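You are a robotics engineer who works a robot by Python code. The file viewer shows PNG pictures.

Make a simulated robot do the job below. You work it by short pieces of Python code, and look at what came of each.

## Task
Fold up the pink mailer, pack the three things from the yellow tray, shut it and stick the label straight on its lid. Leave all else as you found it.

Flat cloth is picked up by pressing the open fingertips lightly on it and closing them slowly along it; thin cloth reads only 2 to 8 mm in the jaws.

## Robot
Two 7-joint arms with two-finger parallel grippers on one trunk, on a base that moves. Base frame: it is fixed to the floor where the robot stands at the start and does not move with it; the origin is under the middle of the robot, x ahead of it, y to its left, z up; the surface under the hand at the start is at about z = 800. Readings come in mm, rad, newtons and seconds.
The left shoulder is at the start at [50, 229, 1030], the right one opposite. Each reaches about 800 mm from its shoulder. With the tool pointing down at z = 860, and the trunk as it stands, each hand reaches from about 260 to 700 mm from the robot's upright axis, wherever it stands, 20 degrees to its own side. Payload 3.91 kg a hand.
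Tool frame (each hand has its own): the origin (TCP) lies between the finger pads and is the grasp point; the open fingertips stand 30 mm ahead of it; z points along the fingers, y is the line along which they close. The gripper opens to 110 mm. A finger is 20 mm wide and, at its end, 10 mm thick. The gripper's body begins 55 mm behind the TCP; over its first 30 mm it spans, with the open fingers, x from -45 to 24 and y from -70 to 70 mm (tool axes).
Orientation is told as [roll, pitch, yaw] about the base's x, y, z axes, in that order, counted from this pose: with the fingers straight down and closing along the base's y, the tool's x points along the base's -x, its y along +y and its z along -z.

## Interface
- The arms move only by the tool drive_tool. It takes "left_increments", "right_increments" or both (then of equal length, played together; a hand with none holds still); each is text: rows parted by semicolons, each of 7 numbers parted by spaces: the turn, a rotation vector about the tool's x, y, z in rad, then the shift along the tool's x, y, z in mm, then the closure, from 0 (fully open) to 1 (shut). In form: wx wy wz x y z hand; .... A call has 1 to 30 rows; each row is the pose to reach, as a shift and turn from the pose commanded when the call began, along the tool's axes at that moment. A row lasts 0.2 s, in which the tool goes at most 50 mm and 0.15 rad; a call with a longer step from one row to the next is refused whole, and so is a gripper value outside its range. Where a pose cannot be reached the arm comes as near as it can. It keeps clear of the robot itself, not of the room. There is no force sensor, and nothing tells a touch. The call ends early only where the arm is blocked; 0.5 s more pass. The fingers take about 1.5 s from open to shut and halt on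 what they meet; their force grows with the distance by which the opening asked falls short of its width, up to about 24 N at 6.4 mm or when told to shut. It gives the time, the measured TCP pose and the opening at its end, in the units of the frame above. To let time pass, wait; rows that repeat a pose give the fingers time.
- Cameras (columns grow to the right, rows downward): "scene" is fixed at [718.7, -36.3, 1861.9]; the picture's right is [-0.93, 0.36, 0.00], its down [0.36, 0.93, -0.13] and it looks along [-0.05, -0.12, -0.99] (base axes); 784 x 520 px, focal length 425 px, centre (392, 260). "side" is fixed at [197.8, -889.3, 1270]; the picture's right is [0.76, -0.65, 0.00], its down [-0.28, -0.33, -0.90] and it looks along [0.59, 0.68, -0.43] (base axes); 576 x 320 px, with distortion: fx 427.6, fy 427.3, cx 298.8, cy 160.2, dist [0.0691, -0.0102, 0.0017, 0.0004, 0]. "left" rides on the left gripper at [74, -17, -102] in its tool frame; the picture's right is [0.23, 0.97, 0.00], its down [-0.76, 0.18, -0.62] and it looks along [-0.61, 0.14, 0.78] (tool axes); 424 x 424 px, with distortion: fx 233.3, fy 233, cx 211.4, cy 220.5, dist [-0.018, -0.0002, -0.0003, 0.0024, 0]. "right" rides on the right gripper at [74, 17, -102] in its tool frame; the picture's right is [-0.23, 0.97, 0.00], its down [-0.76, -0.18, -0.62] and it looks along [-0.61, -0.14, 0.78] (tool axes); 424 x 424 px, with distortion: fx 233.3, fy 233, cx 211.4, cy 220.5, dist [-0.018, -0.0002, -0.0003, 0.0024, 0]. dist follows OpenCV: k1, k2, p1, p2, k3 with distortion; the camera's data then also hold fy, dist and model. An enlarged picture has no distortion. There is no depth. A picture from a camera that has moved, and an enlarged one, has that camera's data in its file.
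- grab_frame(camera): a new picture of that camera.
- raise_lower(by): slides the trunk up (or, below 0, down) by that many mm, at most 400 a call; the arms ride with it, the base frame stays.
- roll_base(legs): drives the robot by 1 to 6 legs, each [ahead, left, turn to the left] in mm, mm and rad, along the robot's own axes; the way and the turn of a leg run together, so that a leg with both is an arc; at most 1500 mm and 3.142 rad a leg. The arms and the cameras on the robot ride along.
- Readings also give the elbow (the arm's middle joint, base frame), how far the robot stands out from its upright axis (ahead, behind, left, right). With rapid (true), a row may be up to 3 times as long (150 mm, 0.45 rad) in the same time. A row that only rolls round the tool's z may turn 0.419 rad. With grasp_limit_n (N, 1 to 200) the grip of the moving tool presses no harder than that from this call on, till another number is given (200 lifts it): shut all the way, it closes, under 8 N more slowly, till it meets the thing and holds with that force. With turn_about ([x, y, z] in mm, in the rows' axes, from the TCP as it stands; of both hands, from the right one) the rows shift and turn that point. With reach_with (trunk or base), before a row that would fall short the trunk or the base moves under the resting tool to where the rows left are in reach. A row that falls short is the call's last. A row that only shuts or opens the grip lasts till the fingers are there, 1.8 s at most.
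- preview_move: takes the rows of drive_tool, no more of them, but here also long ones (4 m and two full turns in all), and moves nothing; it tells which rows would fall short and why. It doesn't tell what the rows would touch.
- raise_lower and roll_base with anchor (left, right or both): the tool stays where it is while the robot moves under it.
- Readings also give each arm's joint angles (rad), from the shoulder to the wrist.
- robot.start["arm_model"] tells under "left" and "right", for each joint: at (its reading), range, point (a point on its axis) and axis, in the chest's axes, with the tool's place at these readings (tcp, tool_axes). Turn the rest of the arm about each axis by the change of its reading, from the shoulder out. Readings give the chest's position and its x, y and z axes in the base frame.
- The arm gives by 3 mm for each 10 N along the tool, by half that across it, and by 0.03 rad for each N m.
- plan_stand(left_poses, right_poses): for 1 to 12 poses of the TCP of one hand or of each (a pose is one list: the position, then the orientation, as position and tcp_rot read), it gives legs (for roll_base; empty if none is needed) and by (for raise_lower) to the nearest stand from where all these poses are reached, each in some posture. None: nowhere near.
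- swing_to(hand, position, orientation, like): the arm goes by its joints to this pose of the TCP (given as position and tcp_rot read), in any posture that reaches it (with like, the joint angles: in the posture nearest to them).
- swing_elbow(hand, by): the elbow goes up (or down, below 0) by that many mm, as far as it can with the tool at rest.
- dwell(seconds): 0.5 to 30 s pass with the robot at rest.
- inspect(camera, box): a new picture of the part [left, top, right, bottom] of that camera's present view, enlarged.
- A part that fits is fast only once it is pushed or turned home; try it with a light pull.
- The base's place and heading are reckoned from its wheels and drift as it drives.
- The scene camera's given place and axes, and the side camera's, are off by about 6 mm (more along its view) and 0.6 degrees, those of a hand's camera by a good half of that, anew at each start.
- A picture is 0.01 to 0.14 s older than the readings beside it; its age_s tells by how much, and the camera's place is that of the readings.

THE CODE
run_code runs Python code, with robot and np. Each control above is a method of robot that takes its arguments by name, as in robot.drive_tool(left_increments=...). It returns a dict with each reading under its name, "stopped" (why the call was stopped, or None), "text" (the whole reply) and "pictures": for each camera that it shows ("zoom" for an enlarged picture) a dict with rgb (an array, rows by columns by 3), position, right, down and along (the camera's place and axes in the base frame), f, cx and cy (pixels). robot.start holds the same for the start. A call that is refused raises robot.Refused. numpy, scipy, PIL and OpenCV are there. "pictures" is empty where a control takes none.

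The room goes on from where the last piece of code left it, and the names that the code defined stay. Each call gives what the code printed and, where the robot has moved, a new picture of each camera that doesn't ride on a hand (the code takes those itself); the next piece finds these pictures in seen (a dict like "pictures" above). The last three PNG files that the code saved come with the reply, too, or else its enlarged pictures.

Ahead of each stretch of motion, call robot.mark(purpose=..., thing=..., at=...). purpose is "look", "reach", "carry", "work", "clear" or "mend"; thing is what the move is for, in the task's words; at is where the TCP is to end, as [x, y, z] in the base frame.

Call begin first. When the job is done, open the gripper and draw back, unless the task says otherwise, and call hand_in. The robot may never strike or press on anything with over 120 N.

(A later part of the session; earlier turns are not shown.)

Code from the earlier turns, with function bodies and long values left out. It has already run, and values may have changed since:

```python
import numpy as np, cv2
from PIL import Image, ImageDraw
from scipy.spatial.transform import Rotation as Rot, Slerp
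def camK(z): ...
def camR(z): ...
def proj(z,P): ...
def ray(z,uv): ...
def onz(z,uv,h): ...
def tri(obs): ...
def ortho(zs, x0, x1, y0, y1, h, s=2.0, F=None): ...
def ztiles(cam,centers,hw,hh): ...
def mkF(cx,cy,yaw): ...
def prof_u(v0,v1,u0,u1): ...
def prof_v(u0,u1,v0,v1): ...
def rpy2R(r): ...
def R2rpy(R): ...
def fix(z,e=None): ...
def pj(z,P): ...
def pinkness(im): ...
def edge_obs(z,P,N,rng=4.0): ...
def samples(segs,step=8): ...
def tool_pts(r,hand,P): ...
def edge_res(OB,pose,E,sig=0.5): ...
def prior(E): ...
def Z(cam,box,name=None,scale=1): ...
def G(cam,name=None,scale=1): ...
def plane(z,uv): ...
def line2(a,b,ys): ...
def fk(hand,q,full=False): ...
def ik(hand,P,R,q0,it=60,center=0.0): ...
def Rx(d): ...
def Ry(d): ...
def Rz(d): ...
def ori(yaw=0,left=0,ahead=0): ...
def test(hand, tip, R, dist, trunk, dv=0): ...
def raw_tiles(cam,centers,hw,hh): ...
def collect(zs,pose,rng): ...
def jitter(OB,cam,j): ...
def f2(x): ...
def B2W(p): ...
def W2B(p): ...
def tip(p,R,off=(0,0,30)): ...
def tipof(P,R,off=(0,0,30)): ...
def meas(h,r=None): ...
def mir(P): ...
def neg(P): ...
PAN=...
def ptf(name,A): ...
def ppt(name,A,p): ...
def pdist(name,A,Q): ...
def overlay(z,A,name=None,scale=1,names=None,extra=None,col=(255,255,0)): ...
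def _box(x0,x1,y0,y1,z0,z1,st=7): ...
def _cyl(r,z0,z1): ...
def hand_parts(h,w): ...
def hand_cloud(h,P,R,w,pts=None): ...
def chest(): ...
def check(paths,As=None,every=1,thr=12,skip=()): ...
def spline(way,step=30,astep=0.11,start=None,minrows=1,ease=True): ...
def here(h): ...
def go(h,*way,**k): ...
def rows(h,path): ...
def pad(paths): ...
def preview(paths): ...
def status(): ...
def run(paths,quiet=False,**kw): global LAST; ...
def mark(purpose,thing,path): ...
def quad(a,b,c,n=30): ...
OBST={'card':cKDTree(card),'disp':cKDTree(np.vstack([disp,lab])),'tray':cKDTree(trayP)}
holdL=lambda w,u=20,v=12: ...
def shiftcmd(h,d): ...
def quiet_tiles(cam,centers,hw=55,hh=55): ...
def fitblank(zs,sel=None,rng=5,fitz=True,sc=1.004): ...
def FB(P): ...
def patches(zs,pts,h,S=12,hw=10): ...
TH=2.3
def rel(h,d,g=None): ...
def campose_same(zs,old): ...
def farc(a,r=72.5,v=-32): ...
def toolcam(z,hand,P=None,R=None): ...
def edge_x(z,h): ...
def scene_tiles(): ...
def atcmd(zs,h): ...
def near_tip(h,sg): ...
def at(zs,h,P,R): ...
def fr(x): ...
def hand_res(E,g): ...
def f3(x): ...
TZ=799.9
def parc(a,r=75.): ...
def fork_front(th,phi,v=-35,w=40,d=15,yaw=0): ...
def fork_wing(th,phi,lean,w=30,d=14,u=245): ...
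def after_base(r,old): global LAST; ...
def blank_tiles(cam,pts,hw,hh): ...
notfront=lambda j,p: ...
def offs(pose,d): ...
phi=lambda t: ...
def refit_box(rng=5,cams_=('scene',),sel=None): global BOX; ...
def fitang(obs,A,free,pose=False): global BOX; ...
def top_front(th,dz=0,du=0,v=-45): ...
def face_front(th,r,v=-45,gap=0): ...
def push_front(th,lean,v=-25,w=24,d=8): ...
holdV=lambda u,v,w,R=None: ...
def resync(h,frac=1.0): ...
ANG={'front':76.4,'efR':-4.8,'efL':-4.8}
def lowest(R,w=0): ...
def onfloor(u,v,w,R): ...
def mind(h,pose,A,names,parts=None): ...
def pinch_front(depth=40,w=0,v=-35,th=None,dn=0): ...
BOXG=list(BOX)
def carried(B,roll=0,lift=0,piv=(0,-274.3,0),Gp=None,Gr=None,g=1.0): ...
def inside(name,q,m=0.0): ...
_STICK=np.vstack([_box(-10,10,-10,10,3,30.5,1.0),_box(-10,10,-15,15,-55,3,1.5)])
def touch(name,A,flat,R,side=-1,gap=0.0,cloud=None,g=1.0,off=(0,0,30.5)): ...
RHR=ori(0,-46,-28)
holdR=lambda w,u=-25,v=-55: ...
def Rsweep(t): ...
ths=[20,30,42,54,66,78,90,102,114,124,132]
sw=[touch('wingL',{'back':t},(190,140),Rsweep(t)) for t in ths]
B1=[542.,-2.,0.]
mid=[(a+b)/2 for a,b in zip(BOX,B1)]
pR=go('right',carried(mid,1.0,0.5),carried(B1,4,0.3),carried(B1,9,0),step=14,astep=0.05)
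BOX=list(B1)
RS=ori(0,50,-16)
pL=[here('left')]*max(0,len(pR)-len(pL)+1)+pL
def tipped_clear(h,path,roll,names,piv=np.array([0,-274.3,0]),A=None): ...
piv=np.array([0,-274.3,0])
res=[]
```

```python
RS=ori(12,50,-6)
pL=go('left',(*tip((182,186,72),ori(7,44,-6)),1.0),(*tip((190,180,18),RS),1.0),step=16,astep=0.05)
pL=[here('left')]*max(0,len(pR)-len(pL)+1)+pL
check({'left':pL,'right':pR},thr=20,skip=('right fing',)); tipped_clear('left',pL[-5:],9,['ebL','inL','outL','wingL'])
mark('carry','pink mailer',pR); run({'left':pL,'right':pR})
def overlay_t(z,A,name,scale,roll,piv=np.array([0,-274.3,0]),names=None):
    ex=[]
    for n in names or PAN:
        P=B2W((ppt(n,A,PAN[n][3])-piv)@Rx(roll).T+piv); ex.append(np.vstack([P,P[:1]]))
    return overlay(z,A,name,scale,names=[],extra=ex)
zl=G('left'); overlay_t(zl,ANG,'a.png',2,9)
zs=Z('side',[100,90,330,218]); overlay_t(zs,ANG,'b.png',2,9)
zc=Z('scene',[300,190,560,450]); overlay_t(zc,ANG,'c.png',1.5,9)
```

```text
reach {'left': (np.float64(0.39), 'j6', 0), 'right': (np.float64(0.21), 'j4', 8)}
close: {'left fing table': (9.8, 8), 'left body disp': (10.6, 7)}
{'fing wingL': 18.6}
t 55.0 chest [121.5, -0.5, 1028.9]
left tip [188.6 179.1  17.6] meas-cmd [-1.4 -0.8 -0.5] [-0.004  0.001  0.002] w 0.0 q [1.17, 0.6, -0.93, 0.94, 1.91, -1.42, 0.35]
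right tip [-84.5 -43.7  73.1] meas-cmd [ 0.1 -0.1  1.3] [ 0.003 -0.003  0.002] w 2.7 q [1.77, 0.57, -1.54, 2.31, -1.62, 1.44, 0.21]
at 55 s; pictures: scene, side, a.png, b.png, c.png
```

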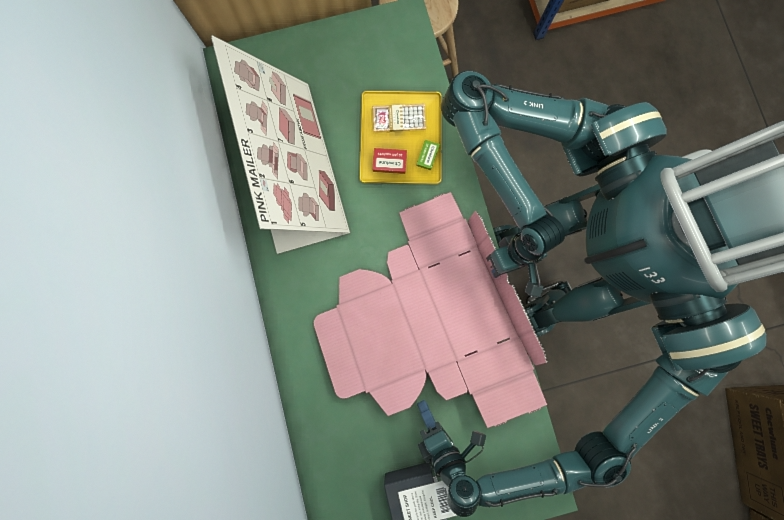

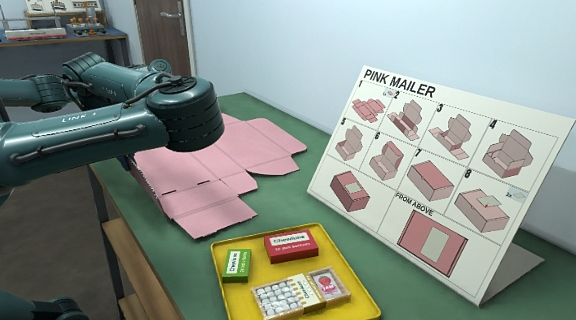

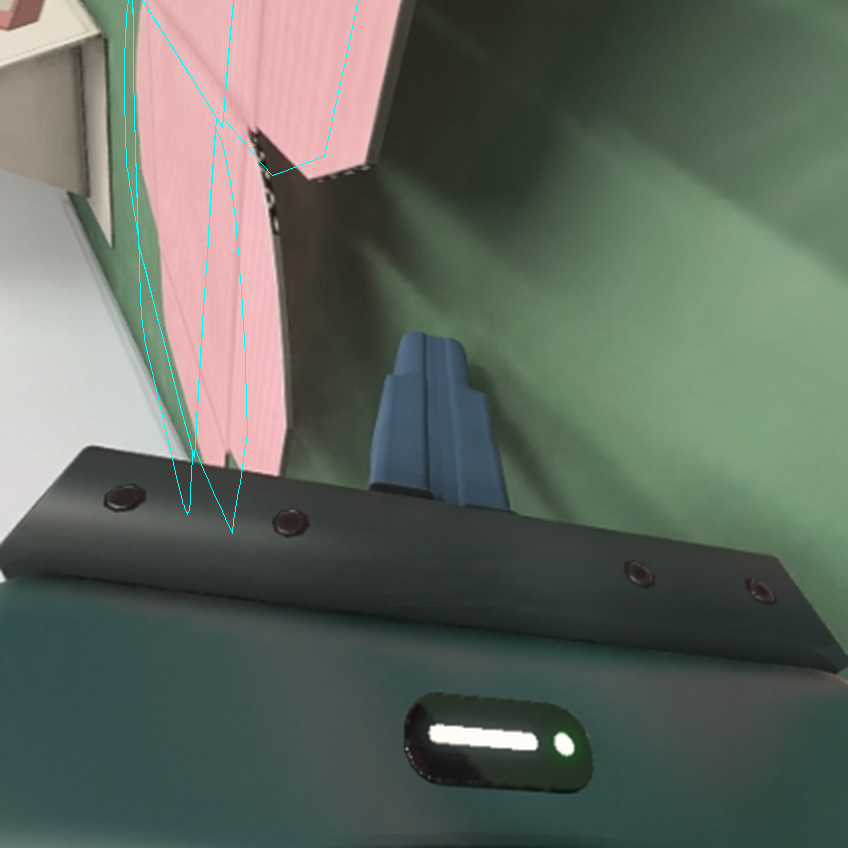

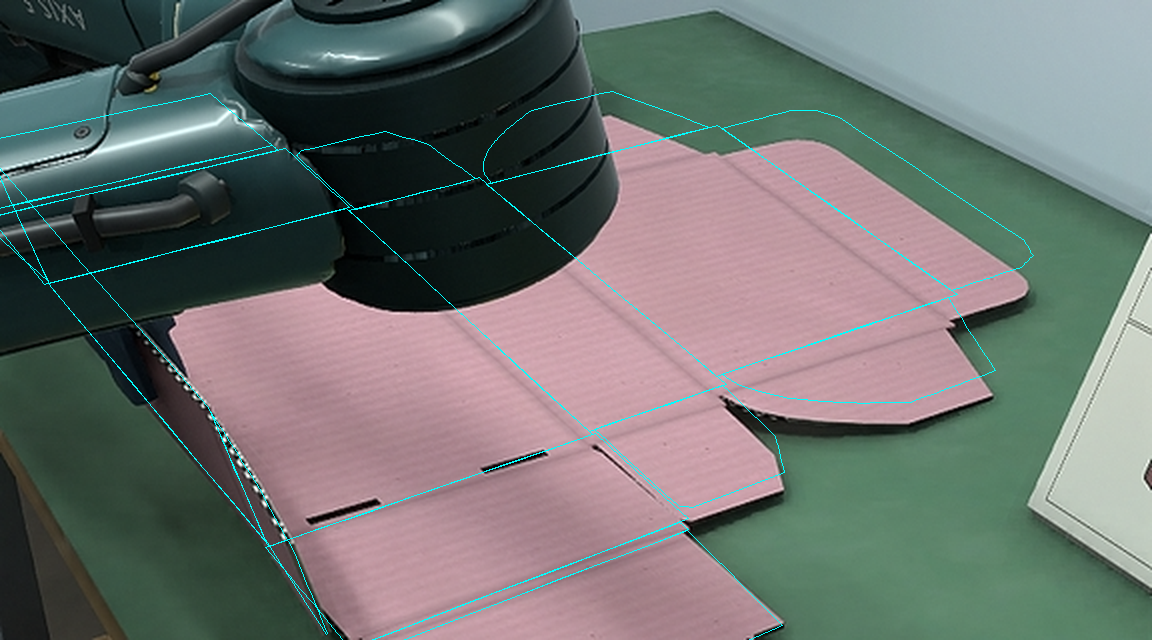

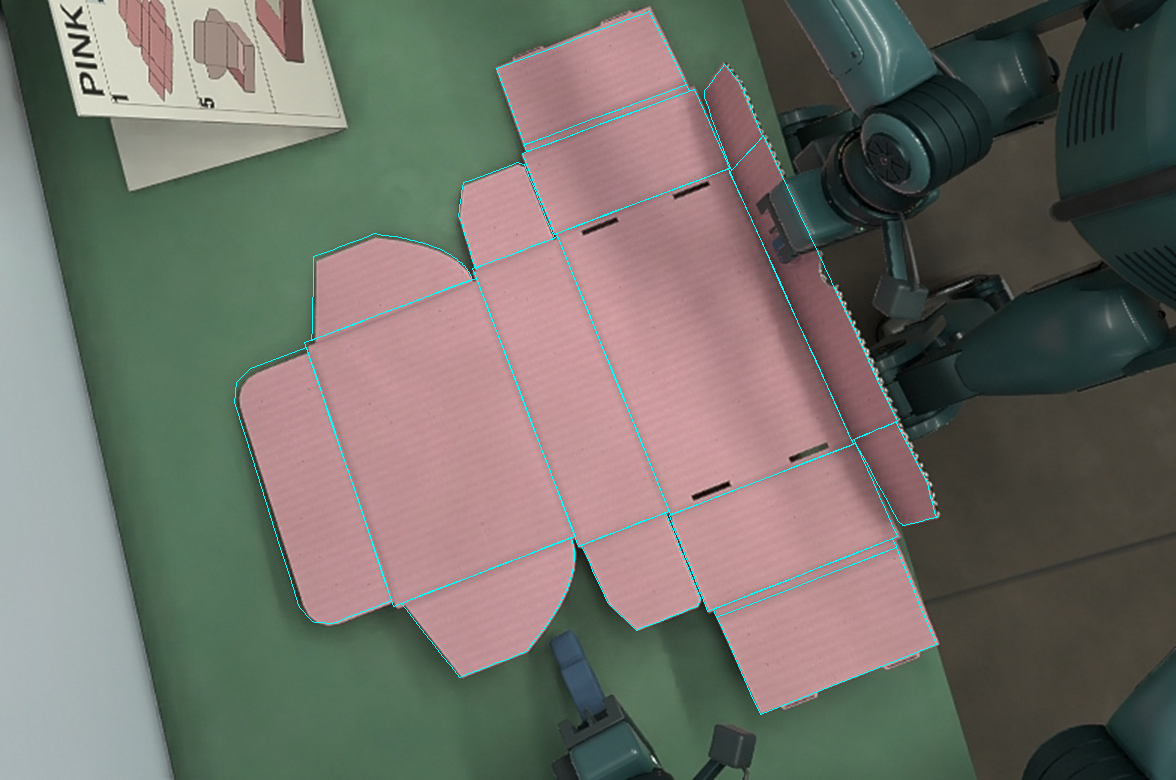

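```python
pL=go('left',(*tip((192,141,14),RS),1.0),step=14)
pR=[here('right')]*(len(pL)-1)+go('right',carried(B1,0,0.3),step=12,astep=0.05)
check({'left':pL},thr=12,skip=('right','wingL'))
mark('reach','pink mailer',pL); run({'left':pL,'right':pR})
zl=G('left','a.png',2)
zc=Z('scene',[300,190,560,450]); overlay(zc,ANG,'c.png',1.5)
```

```text
reach {'left': (np.float64(0.59), 'j6', 0)}
close: {'left fing table': (5.8, 3)}
t 57.4 chest [122.6, 0.8, 1028.7]
left tip [191.1 140.3  15.1] meas-cmd [-0.9 -0.7  1. ] [-0.003  0.002  0.002] w 0.0 q [1.17, 0.55, -0.97, 0.97, 1.9, -1.35, 0.4]
right tip [-83.9 -35.2  35.1] meas-cmd [ 0.5  0.1 -0.1] [ 0.002 -0.008 -0.007] w 2.7 q [1.74, 0.4, -1.65, 2.24, -1.7, 1.52, 0.28]
at 57 s; pictures: scene, side, a.png, c.png
```

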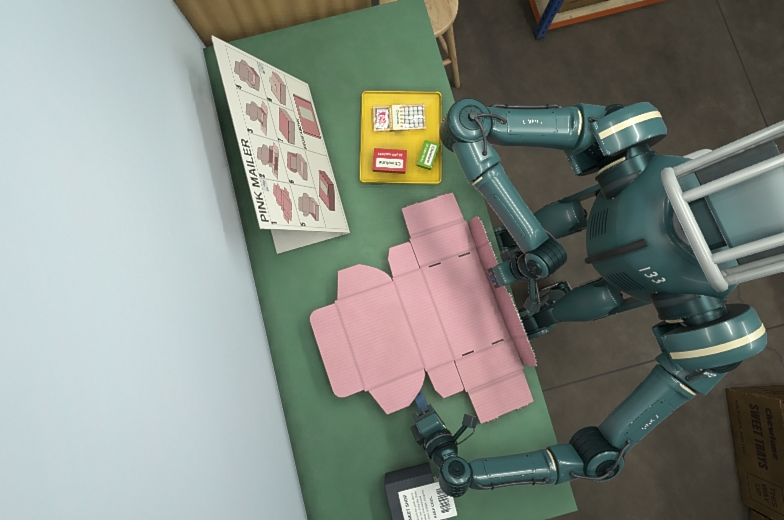

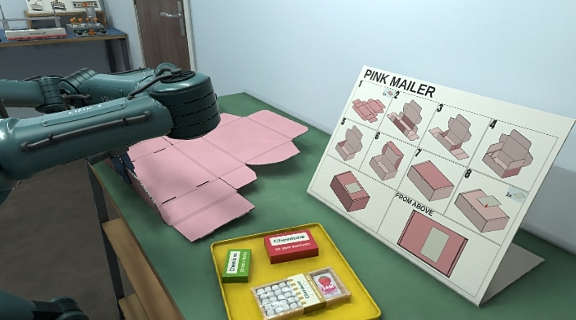

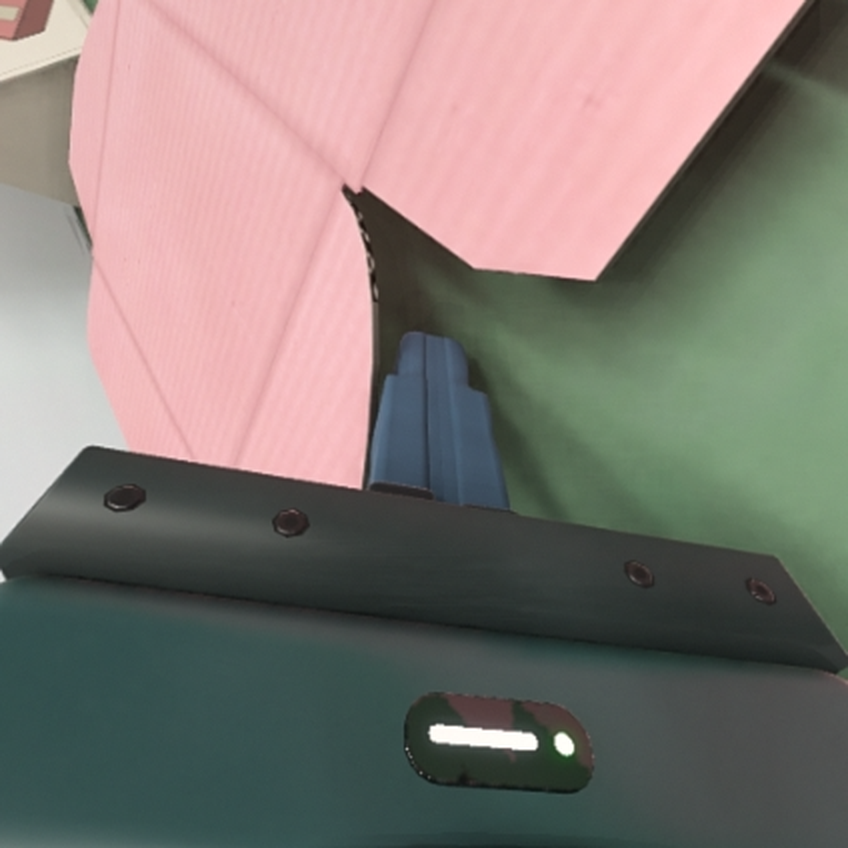

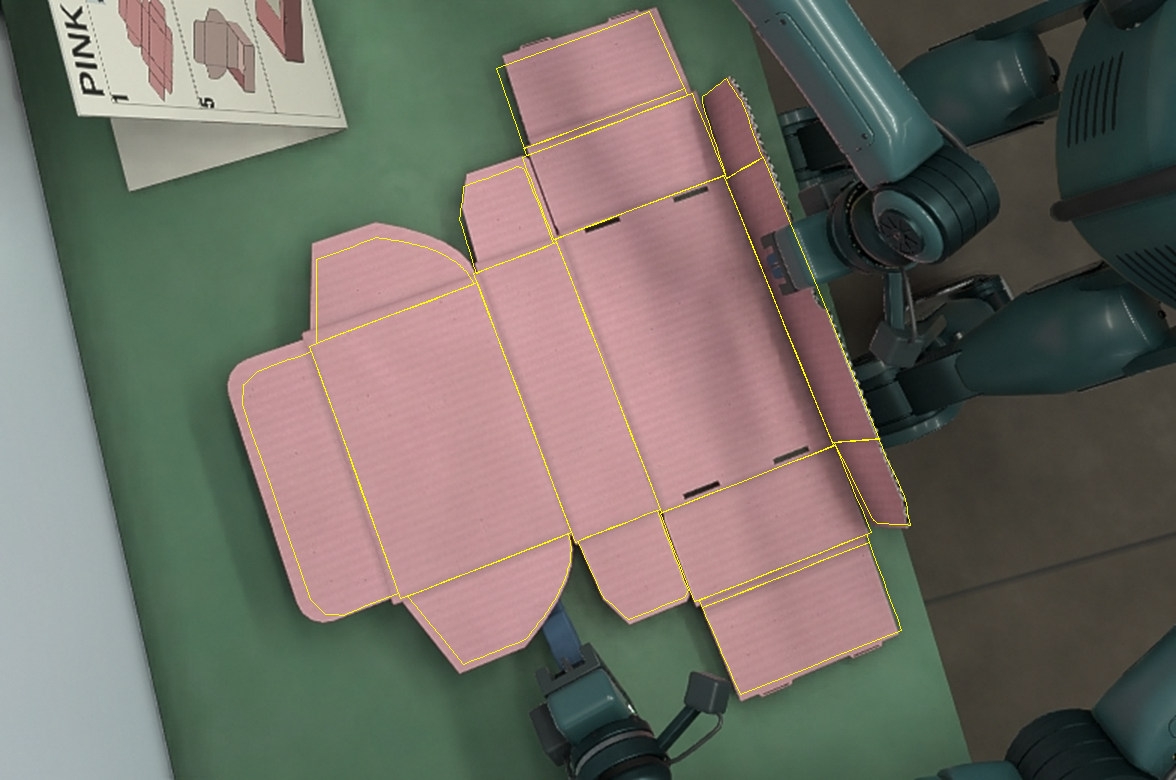

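```python
RHR=ori(0,-46,-26); holdR=lambda w,u=-24,v=-55:onfloor(u,v,w,RHR)
def along(pose,d,g=None): return (pose[0]-pose[1][:,2]*d,pose[1],pose[2] if g is None else g)
def slerp(Ra,Rb,t): return Slerp([0,1],Rot.from_matrix(np.array([Ra,Rb])))(t).as_matrix()
Ra=ori(-90,0,-13.6)
pR=[pinch_front(40,14)]+spline([pinch_front(40,14),pinch_front(15,18),(*tip((-88,-38,92),slerp(Ra,RHR,.12)),0.92),(*tip((-55,-50,90),slerp(Ra,RHR,.55)),1.0),along(holdR(24),38),holdR(20)],step=30,astep=0.135)
check({'right':pR},thr=12,skip=('left',)); preview({'right':pR}); print(len(pR))
```

```text
reach {'right': (np.float64(0.01), 'j4', 11)}
close: {'right fing front': (1.7, 2)}
every row is in reach
19
at 57 s; pictures: scene, side
```

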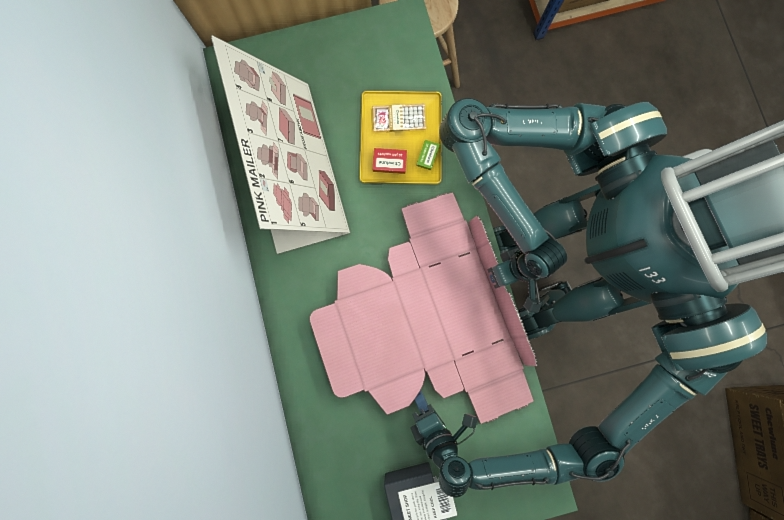

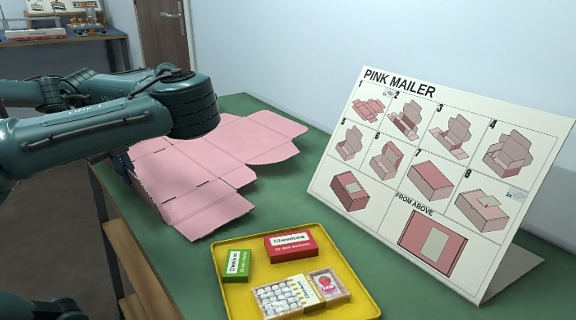

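```python
pR=[pinch_front(40,16),pinch_front(34,28,dn=-4)]+spline([pinch_front(34,28,dn=-4),pinch_front(8,32,dn=-5),(*tip((-90,-40,92),slerp(Ra,RHR,.15)),0.8),(*tip((-52,-52,88),slerp(Ra,RHR,.6)),1.0),along(holdR(26),36),holdR(18)],step=30,astep=0.135)
check({'right':pR},thr=12,skip=('left',))
mark('reach','pink mailer',pR); run({'right':pR})
zl=G('left','a.png',2); zr=G('right'); overlay(zr,ANG,'b.png',2)
zc=Z('scene',[300,190,560,450]); overlay(zc,ANG,'c.png',1.5)
```

```text
reach {'right': (np.float64(0.01), 'j4', 12)}
close: {'right fing front': (6.8, 0)}
t 62.6 chest [121.6, 1.7, 1031.8]
left tip [191.3 140.2  15.1] meas-cmd [-0.7 -0.8  1. ] [-0.003  0.002  0.002] w 0.0 q [1.17, 0.55, -0.97, 0.97, 1.9, -1.35, 0.4]
right tip [-23.1 -57.1  28.9] meas-cmd [ 0.9 -1.8 -0.4] [ 0.003 -0.003 -0.004] w 0.2 q [1.53, 1.06, -1.78, 2.3, -1.89, 0.51, -1.99]
at 63 s; pictures: scene, side, a.png, b.png, c.png
```

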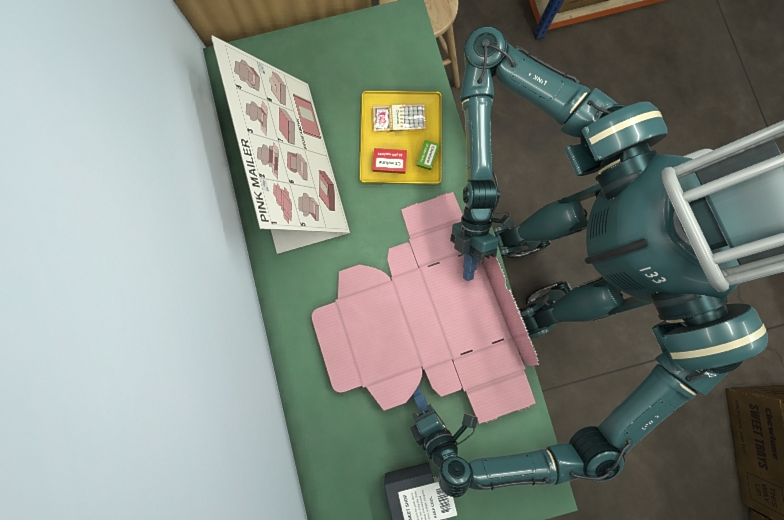

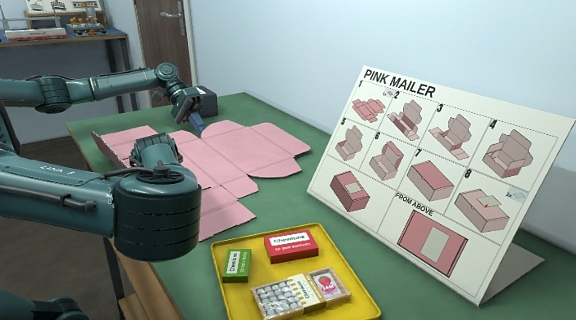

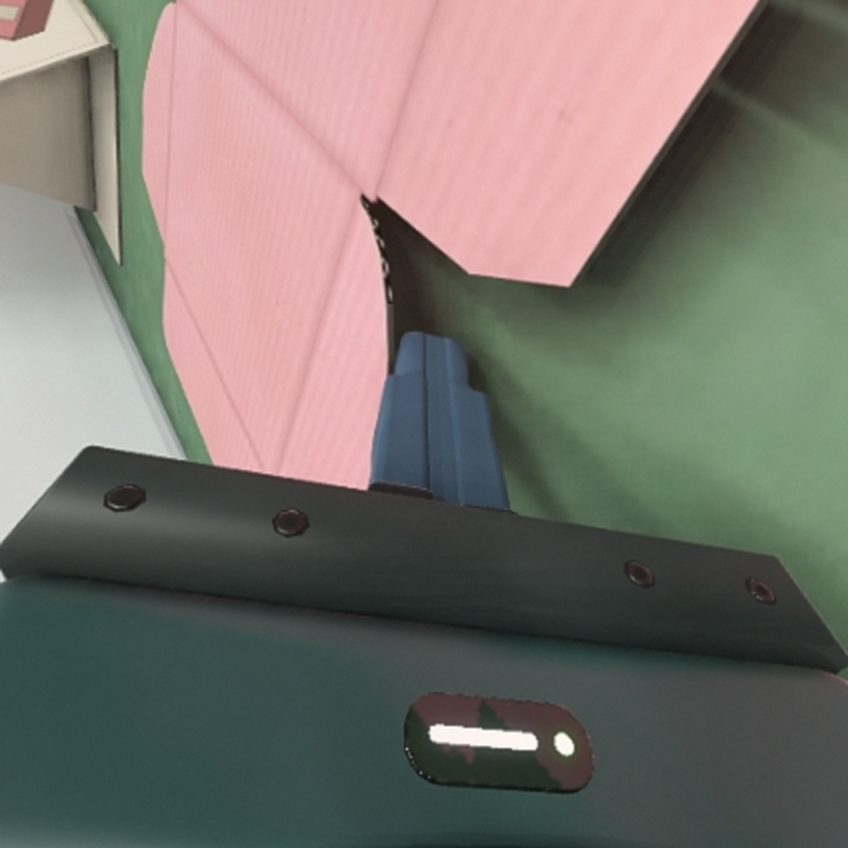

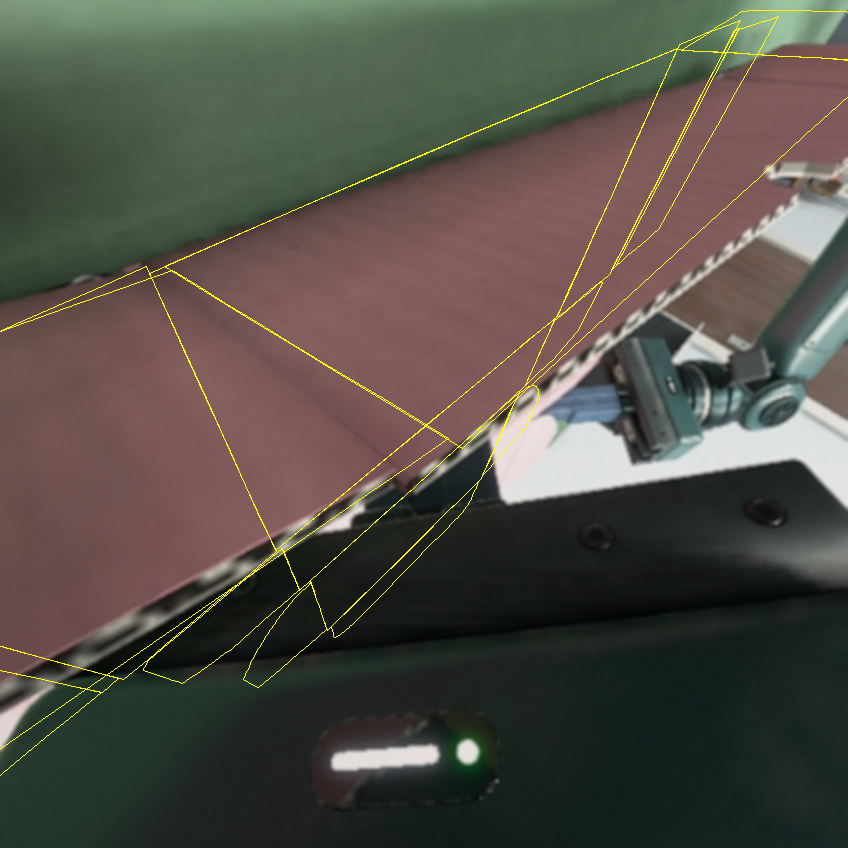

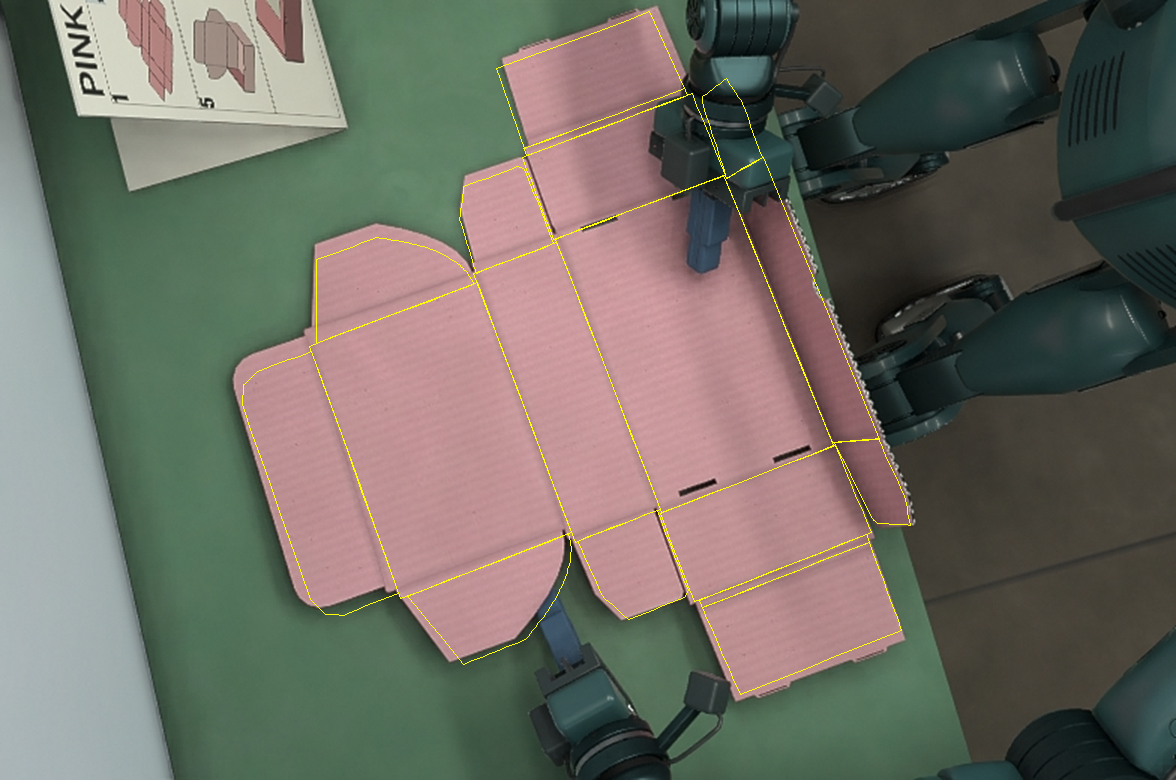

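```python
pR=go('right',holdR(TH-7,u=-22),step=7)
pL=[here('left')]*(len(pR)-1)+[rel('left',(2,-4,2)),rel('left',(4,-8,8))]
mark('work','pink mailer',pR); run({'right':pR,'left':pL})
sides=lambda j,p:j in (3,4,5)
def refit_sides(rng=6):
    global BOX
    zs=blank_tiles('scene',[(20,-230,2),(20,230,2)],72,48)
    xs=fitblank(zs,sides,fitz=False,rng=rng); BOX=[xs[0],xs[1],np.degrees(xs[2])]
refit_sides(9); refit_sides(4)
zl=G('left'); overlay(zl,{**ANG,'back':20},'a.png',2)
zc=Z('scene',[300,190,560,450]); overlay(zc,{**ANG,'back':20},'c.png',1.5)
```

```text
t 63.9 chest [122.4, 0.3, 1032.6]
left tip [196.6 132.8  21.3] meas-cmd [ 0.6 -0.2 -0.7] [0.    0.004 0.004] w 0.0 q [1.19, 0.52, -0.98, 0.94, 1.89, -1.35, 0.41]
right tip [-21.  -57.5  11.6] meas-cmd [ 0.9 -2.3  4.9] [ 0.005 -0.012  0.   ] w 0.2 q [1.48, 1.05, -1.81, 2.26, -1.95, 0.46, -2.0]
n [2, 5] pose [555.   -9.8] -5.95 top 802.2 sd [2.388 0.77  0.012 0.01 ] rms 0.61
n [16, 3] pose [549.9  -9. ] -4.41 top 802.2 sd [1.687 0.274 0.007 0.01 ] rms 0.58
at 64 s; pictures: scene, side, a.png, c.png
```

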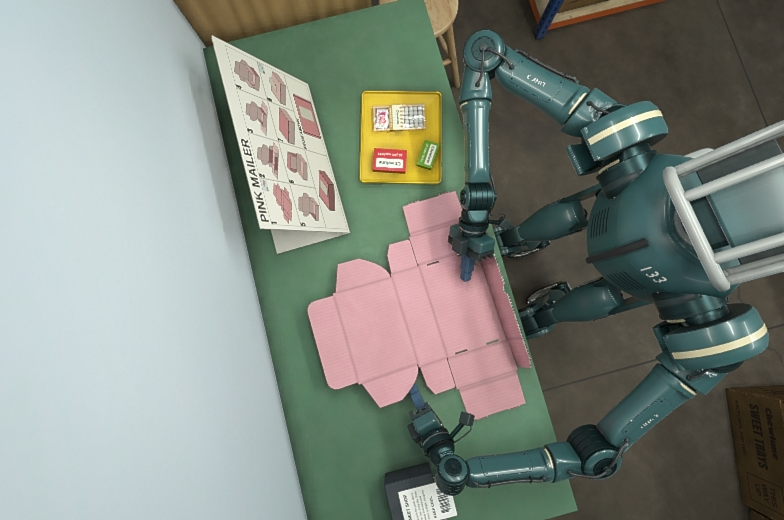

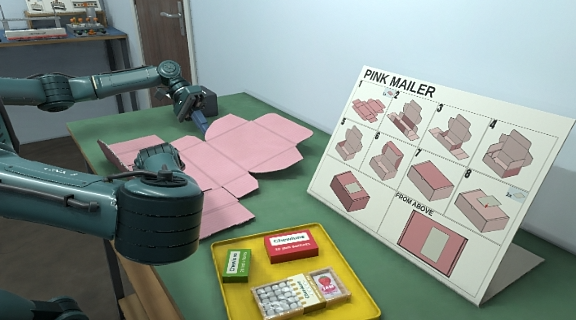

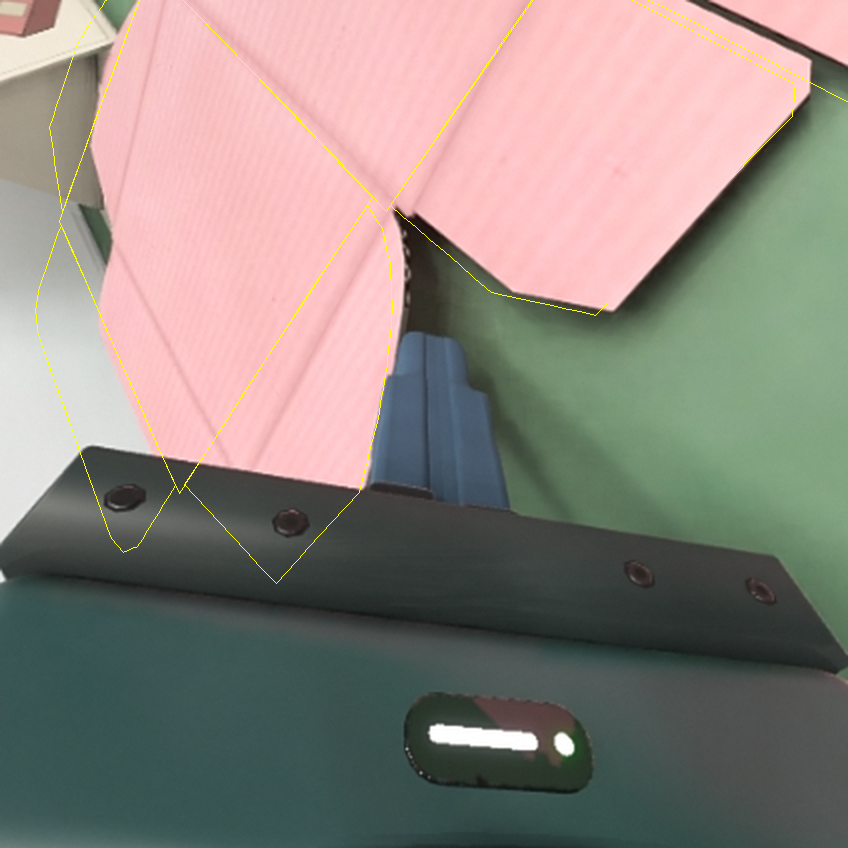

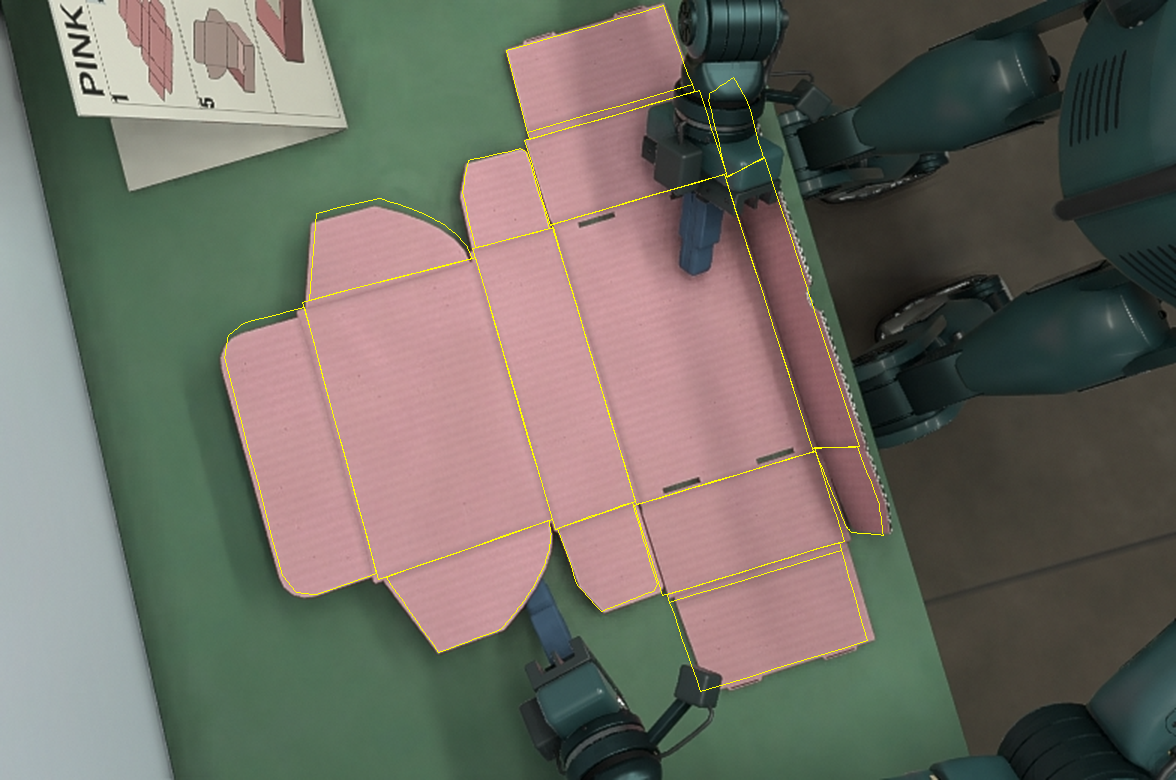

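```python
SLOTS=[(40.4*a,113.9*b) for a in (1,-1) for b in (1,-1)]
def slot_fit(show=None,use=None,apply=True,cam='scene'):
    global BOX
    src=[];dst=[];ims=[]
    for i,(u,v) in enumerate(SLOTS):
        if use is not None and i not in use: continue
        zs=[fix(z) for z in blank_tiles(cam,[(u,v,2)],66 if cam=='scene' else 48,44 if cam=='scene' else 27)]
        if not zs: continue
        o=ortho(zs,u-32,u+32,v-16,v+16,TZ+TH,4,FB); ims.append(o)
        m=(pinkness(o)<8).astype(np.uint8); n,lab,st,ce=cv2.connectedComponentsWithStats(m)
        for k in range(1,n):
            if 110<st[k,3]<140 and st[k,2]<34 and st[k,4]>1200:
                src.append((u,v)); dst.append(B2W([u+32-ce[k,1]/4,v+16-ce[k,0]/4,0])[:2]); break
    if show: Image.fromarray(np.hstack(ims)).save(show)
    if len(src)<2: print('slots found',len(src)); return
    a=np.array(src); b=np.array(dst); ac=a-a.mean(0); bc=b-b.mean(0)
    yaw=np.degrees(np.arctan2((ac[:,0]*bc[:,1]-ac[:,1]*bc[:,0]).sum(),(ac*bc).sum())); R=Rz(yaw)[:2,:2]; t=b.mean(0)-R@a.mean(0)
    print('slots',len(src),t.round(1),round(yaw,2),'res',(a@R.T+t-b).round(1).tolist())
    if apply: BOX=[t[0],t[1],yaw]
slot_fit()
zc=Z('scene',[370,330,490,430]); zl=Z('left',[120,70,330,280])
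Image.fromarray(zc['rgb']).resize((1176,780),Image.LANCZOS).save('c.png')
A={**ANG,'back':14,'lid':2,'wingL':8}
overlay(zl,A,'a.png',2)
status()
```

```text
slots 3 [547.2  -8.1] -3.79 res [[-0.0, -0.3], [-0.0, 0.3], [0.0, -0.1]]
left tip [181.8 151.3  21.3] meas-cmd [ 0.6 -0.1 -0.7] [0.    0.004 0.004] w 0.0 q [1.19, 0.52, -0.98, 0.94, 1.89, -1.35, 0.41]
right tip [-22.8 -53.   11.6] meas-cmd [ 1.  -2.2  4.9] [ 0.005 -0.012  0.   ] w 0.2 q [1.48, 1.05, -1.81, 2.26, -1.95, 0.46, -2.0]
at 64 s; pictures: c.png, a.png
```

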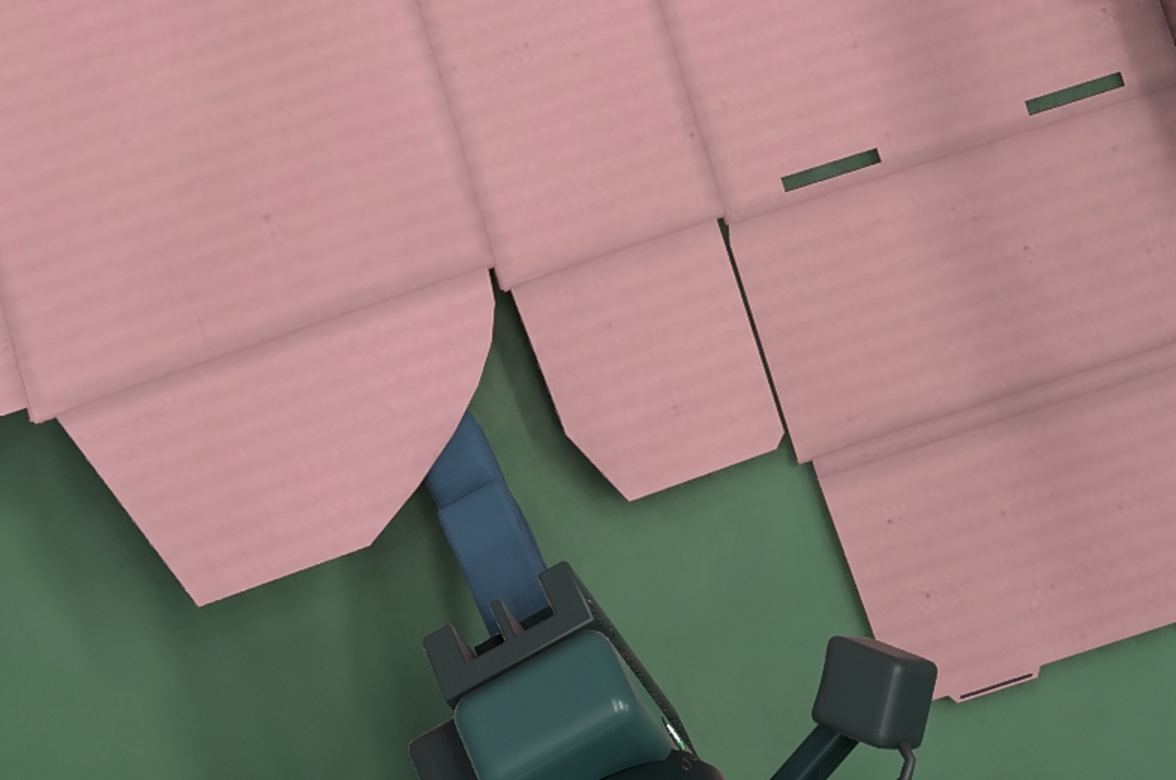

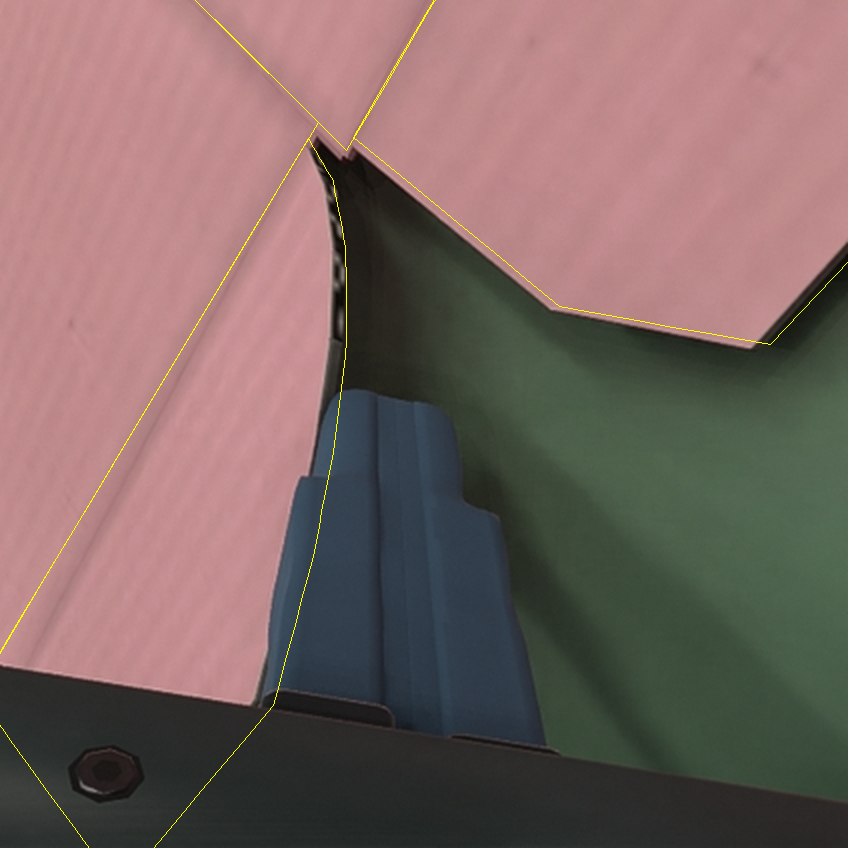

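```python
def Rsweep(t): return ori(np.interp(t,[20,70],[12,0]),np.interp(t,[20,48,80,125],[50,66,64,58]),np.interp(t,[20,60,110],[-7,-8,0]))
def fsweep(t): return (np.interp(t,[20,50],[184,200]),np.interp(t,[20,50],[148,134]))
ths=[22,28,35,43,52,62,72,82,92,102,111,119,125,128]
sw=[touch('wingL',{'back':t},fsweep(t),Rsweep(t)) for t in ths]
for t,p in zip(ths,sw): print(t,tipof(p[0],p[1]).round(0),end='; ')
print(); As=[{**ANG,'back':t-6*min(1,t/40),'lid':8*min(1,t/40),'wingL':8} for t in ths]
check({'left':sw},As,thr=15,skip=('right fing floor','right fing table')); preview({'left':sw})
```

```text
22 [189. 147.  14.]; 28 [191. 145.  24.]; 35 [191. 141.  40.]; 43 [187. 138.  58.]; 52 [178. 134.  79.]; 62 [160. 134.  97.]; 72 [138. 134. 112.]; 82 [112. 134. 122.]; 92 [ 83. 134. 126.]; 102 [ 63. 134. 125.]; 111 [ 44. 134. 122.]; 119 [ 28. 134. 117.]; 125 [ 17. 134. 111.]; 128 [ 11. 134. 108.]; 
reach {'left': (np.float64(0.51), 'j6', 4)}
close: {'left fing table': (5.6, 0), 'left fing wingL': (-1.1, 10), 'right body table': (8.9, 0), 'right body front': (9.7, 0), 'right body lid': (14.5, 13), 'right body wingR': (3.2, 13), 'right body efR': (1.5, 0), 'right body outR': (6.6, 0), 'right cam efR': (13.3, 0), 'right wrist wingR': (-1.7, 13), 'right arm wingR': (8.3, 13)}
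every row is in reach
at 64 s; pictures: scene, side
```

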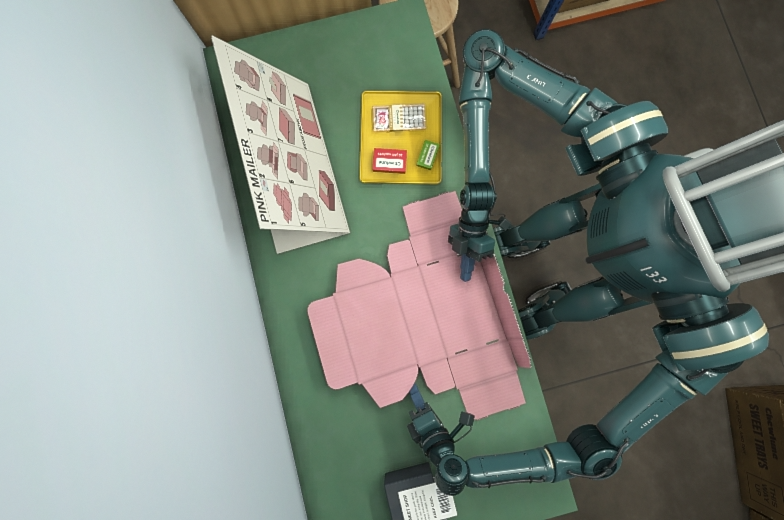

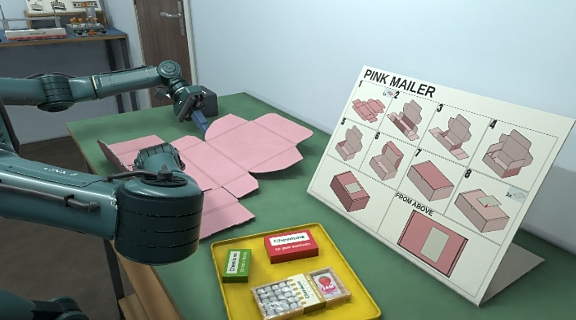

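```python
p=sw[1:7]
mark('work','pink mailer',p); run({'left':p})
slot_fit()
A={**ANG,'back':64,'lid':8,'wingL':10}
zl=G('left'); overlay(zl,A,'a.png',2)
zs=Z('side',[90,40,340,180]); overlay(zs,A,'b.png',2)
zc=Z('scene',[320,190,560,440]); overlay(zc,A,'c.png',1.5)
```

```text
t 66.3 chest [120.6, -0.4, 1030.2]
left tip [138.7 134.8 112.4] meas-cmd [0.8 0.3 0.7] [-0.     0.003  0.004] w 0.0 q [1.14, 0.61, -0.82, 1.15, 2.08, -1.42, 0.27]
right tip [-23. -52.  12.] meas-cmd [ 0.9 -1.2  5.3] [ 0.007 -0.012 -0.001] w 0.2 q [1.49, 1.05, -1.81, 2.27, -1.95, 0.46, -2.0]
slots 3 [548.1  -7.7] -4.62 res [[-0.1, -0.1], [-0.0, 0.1], [0.1, -0.1]]
at 66 s; pictures: scene, side, a.png, b.png, c.png
```

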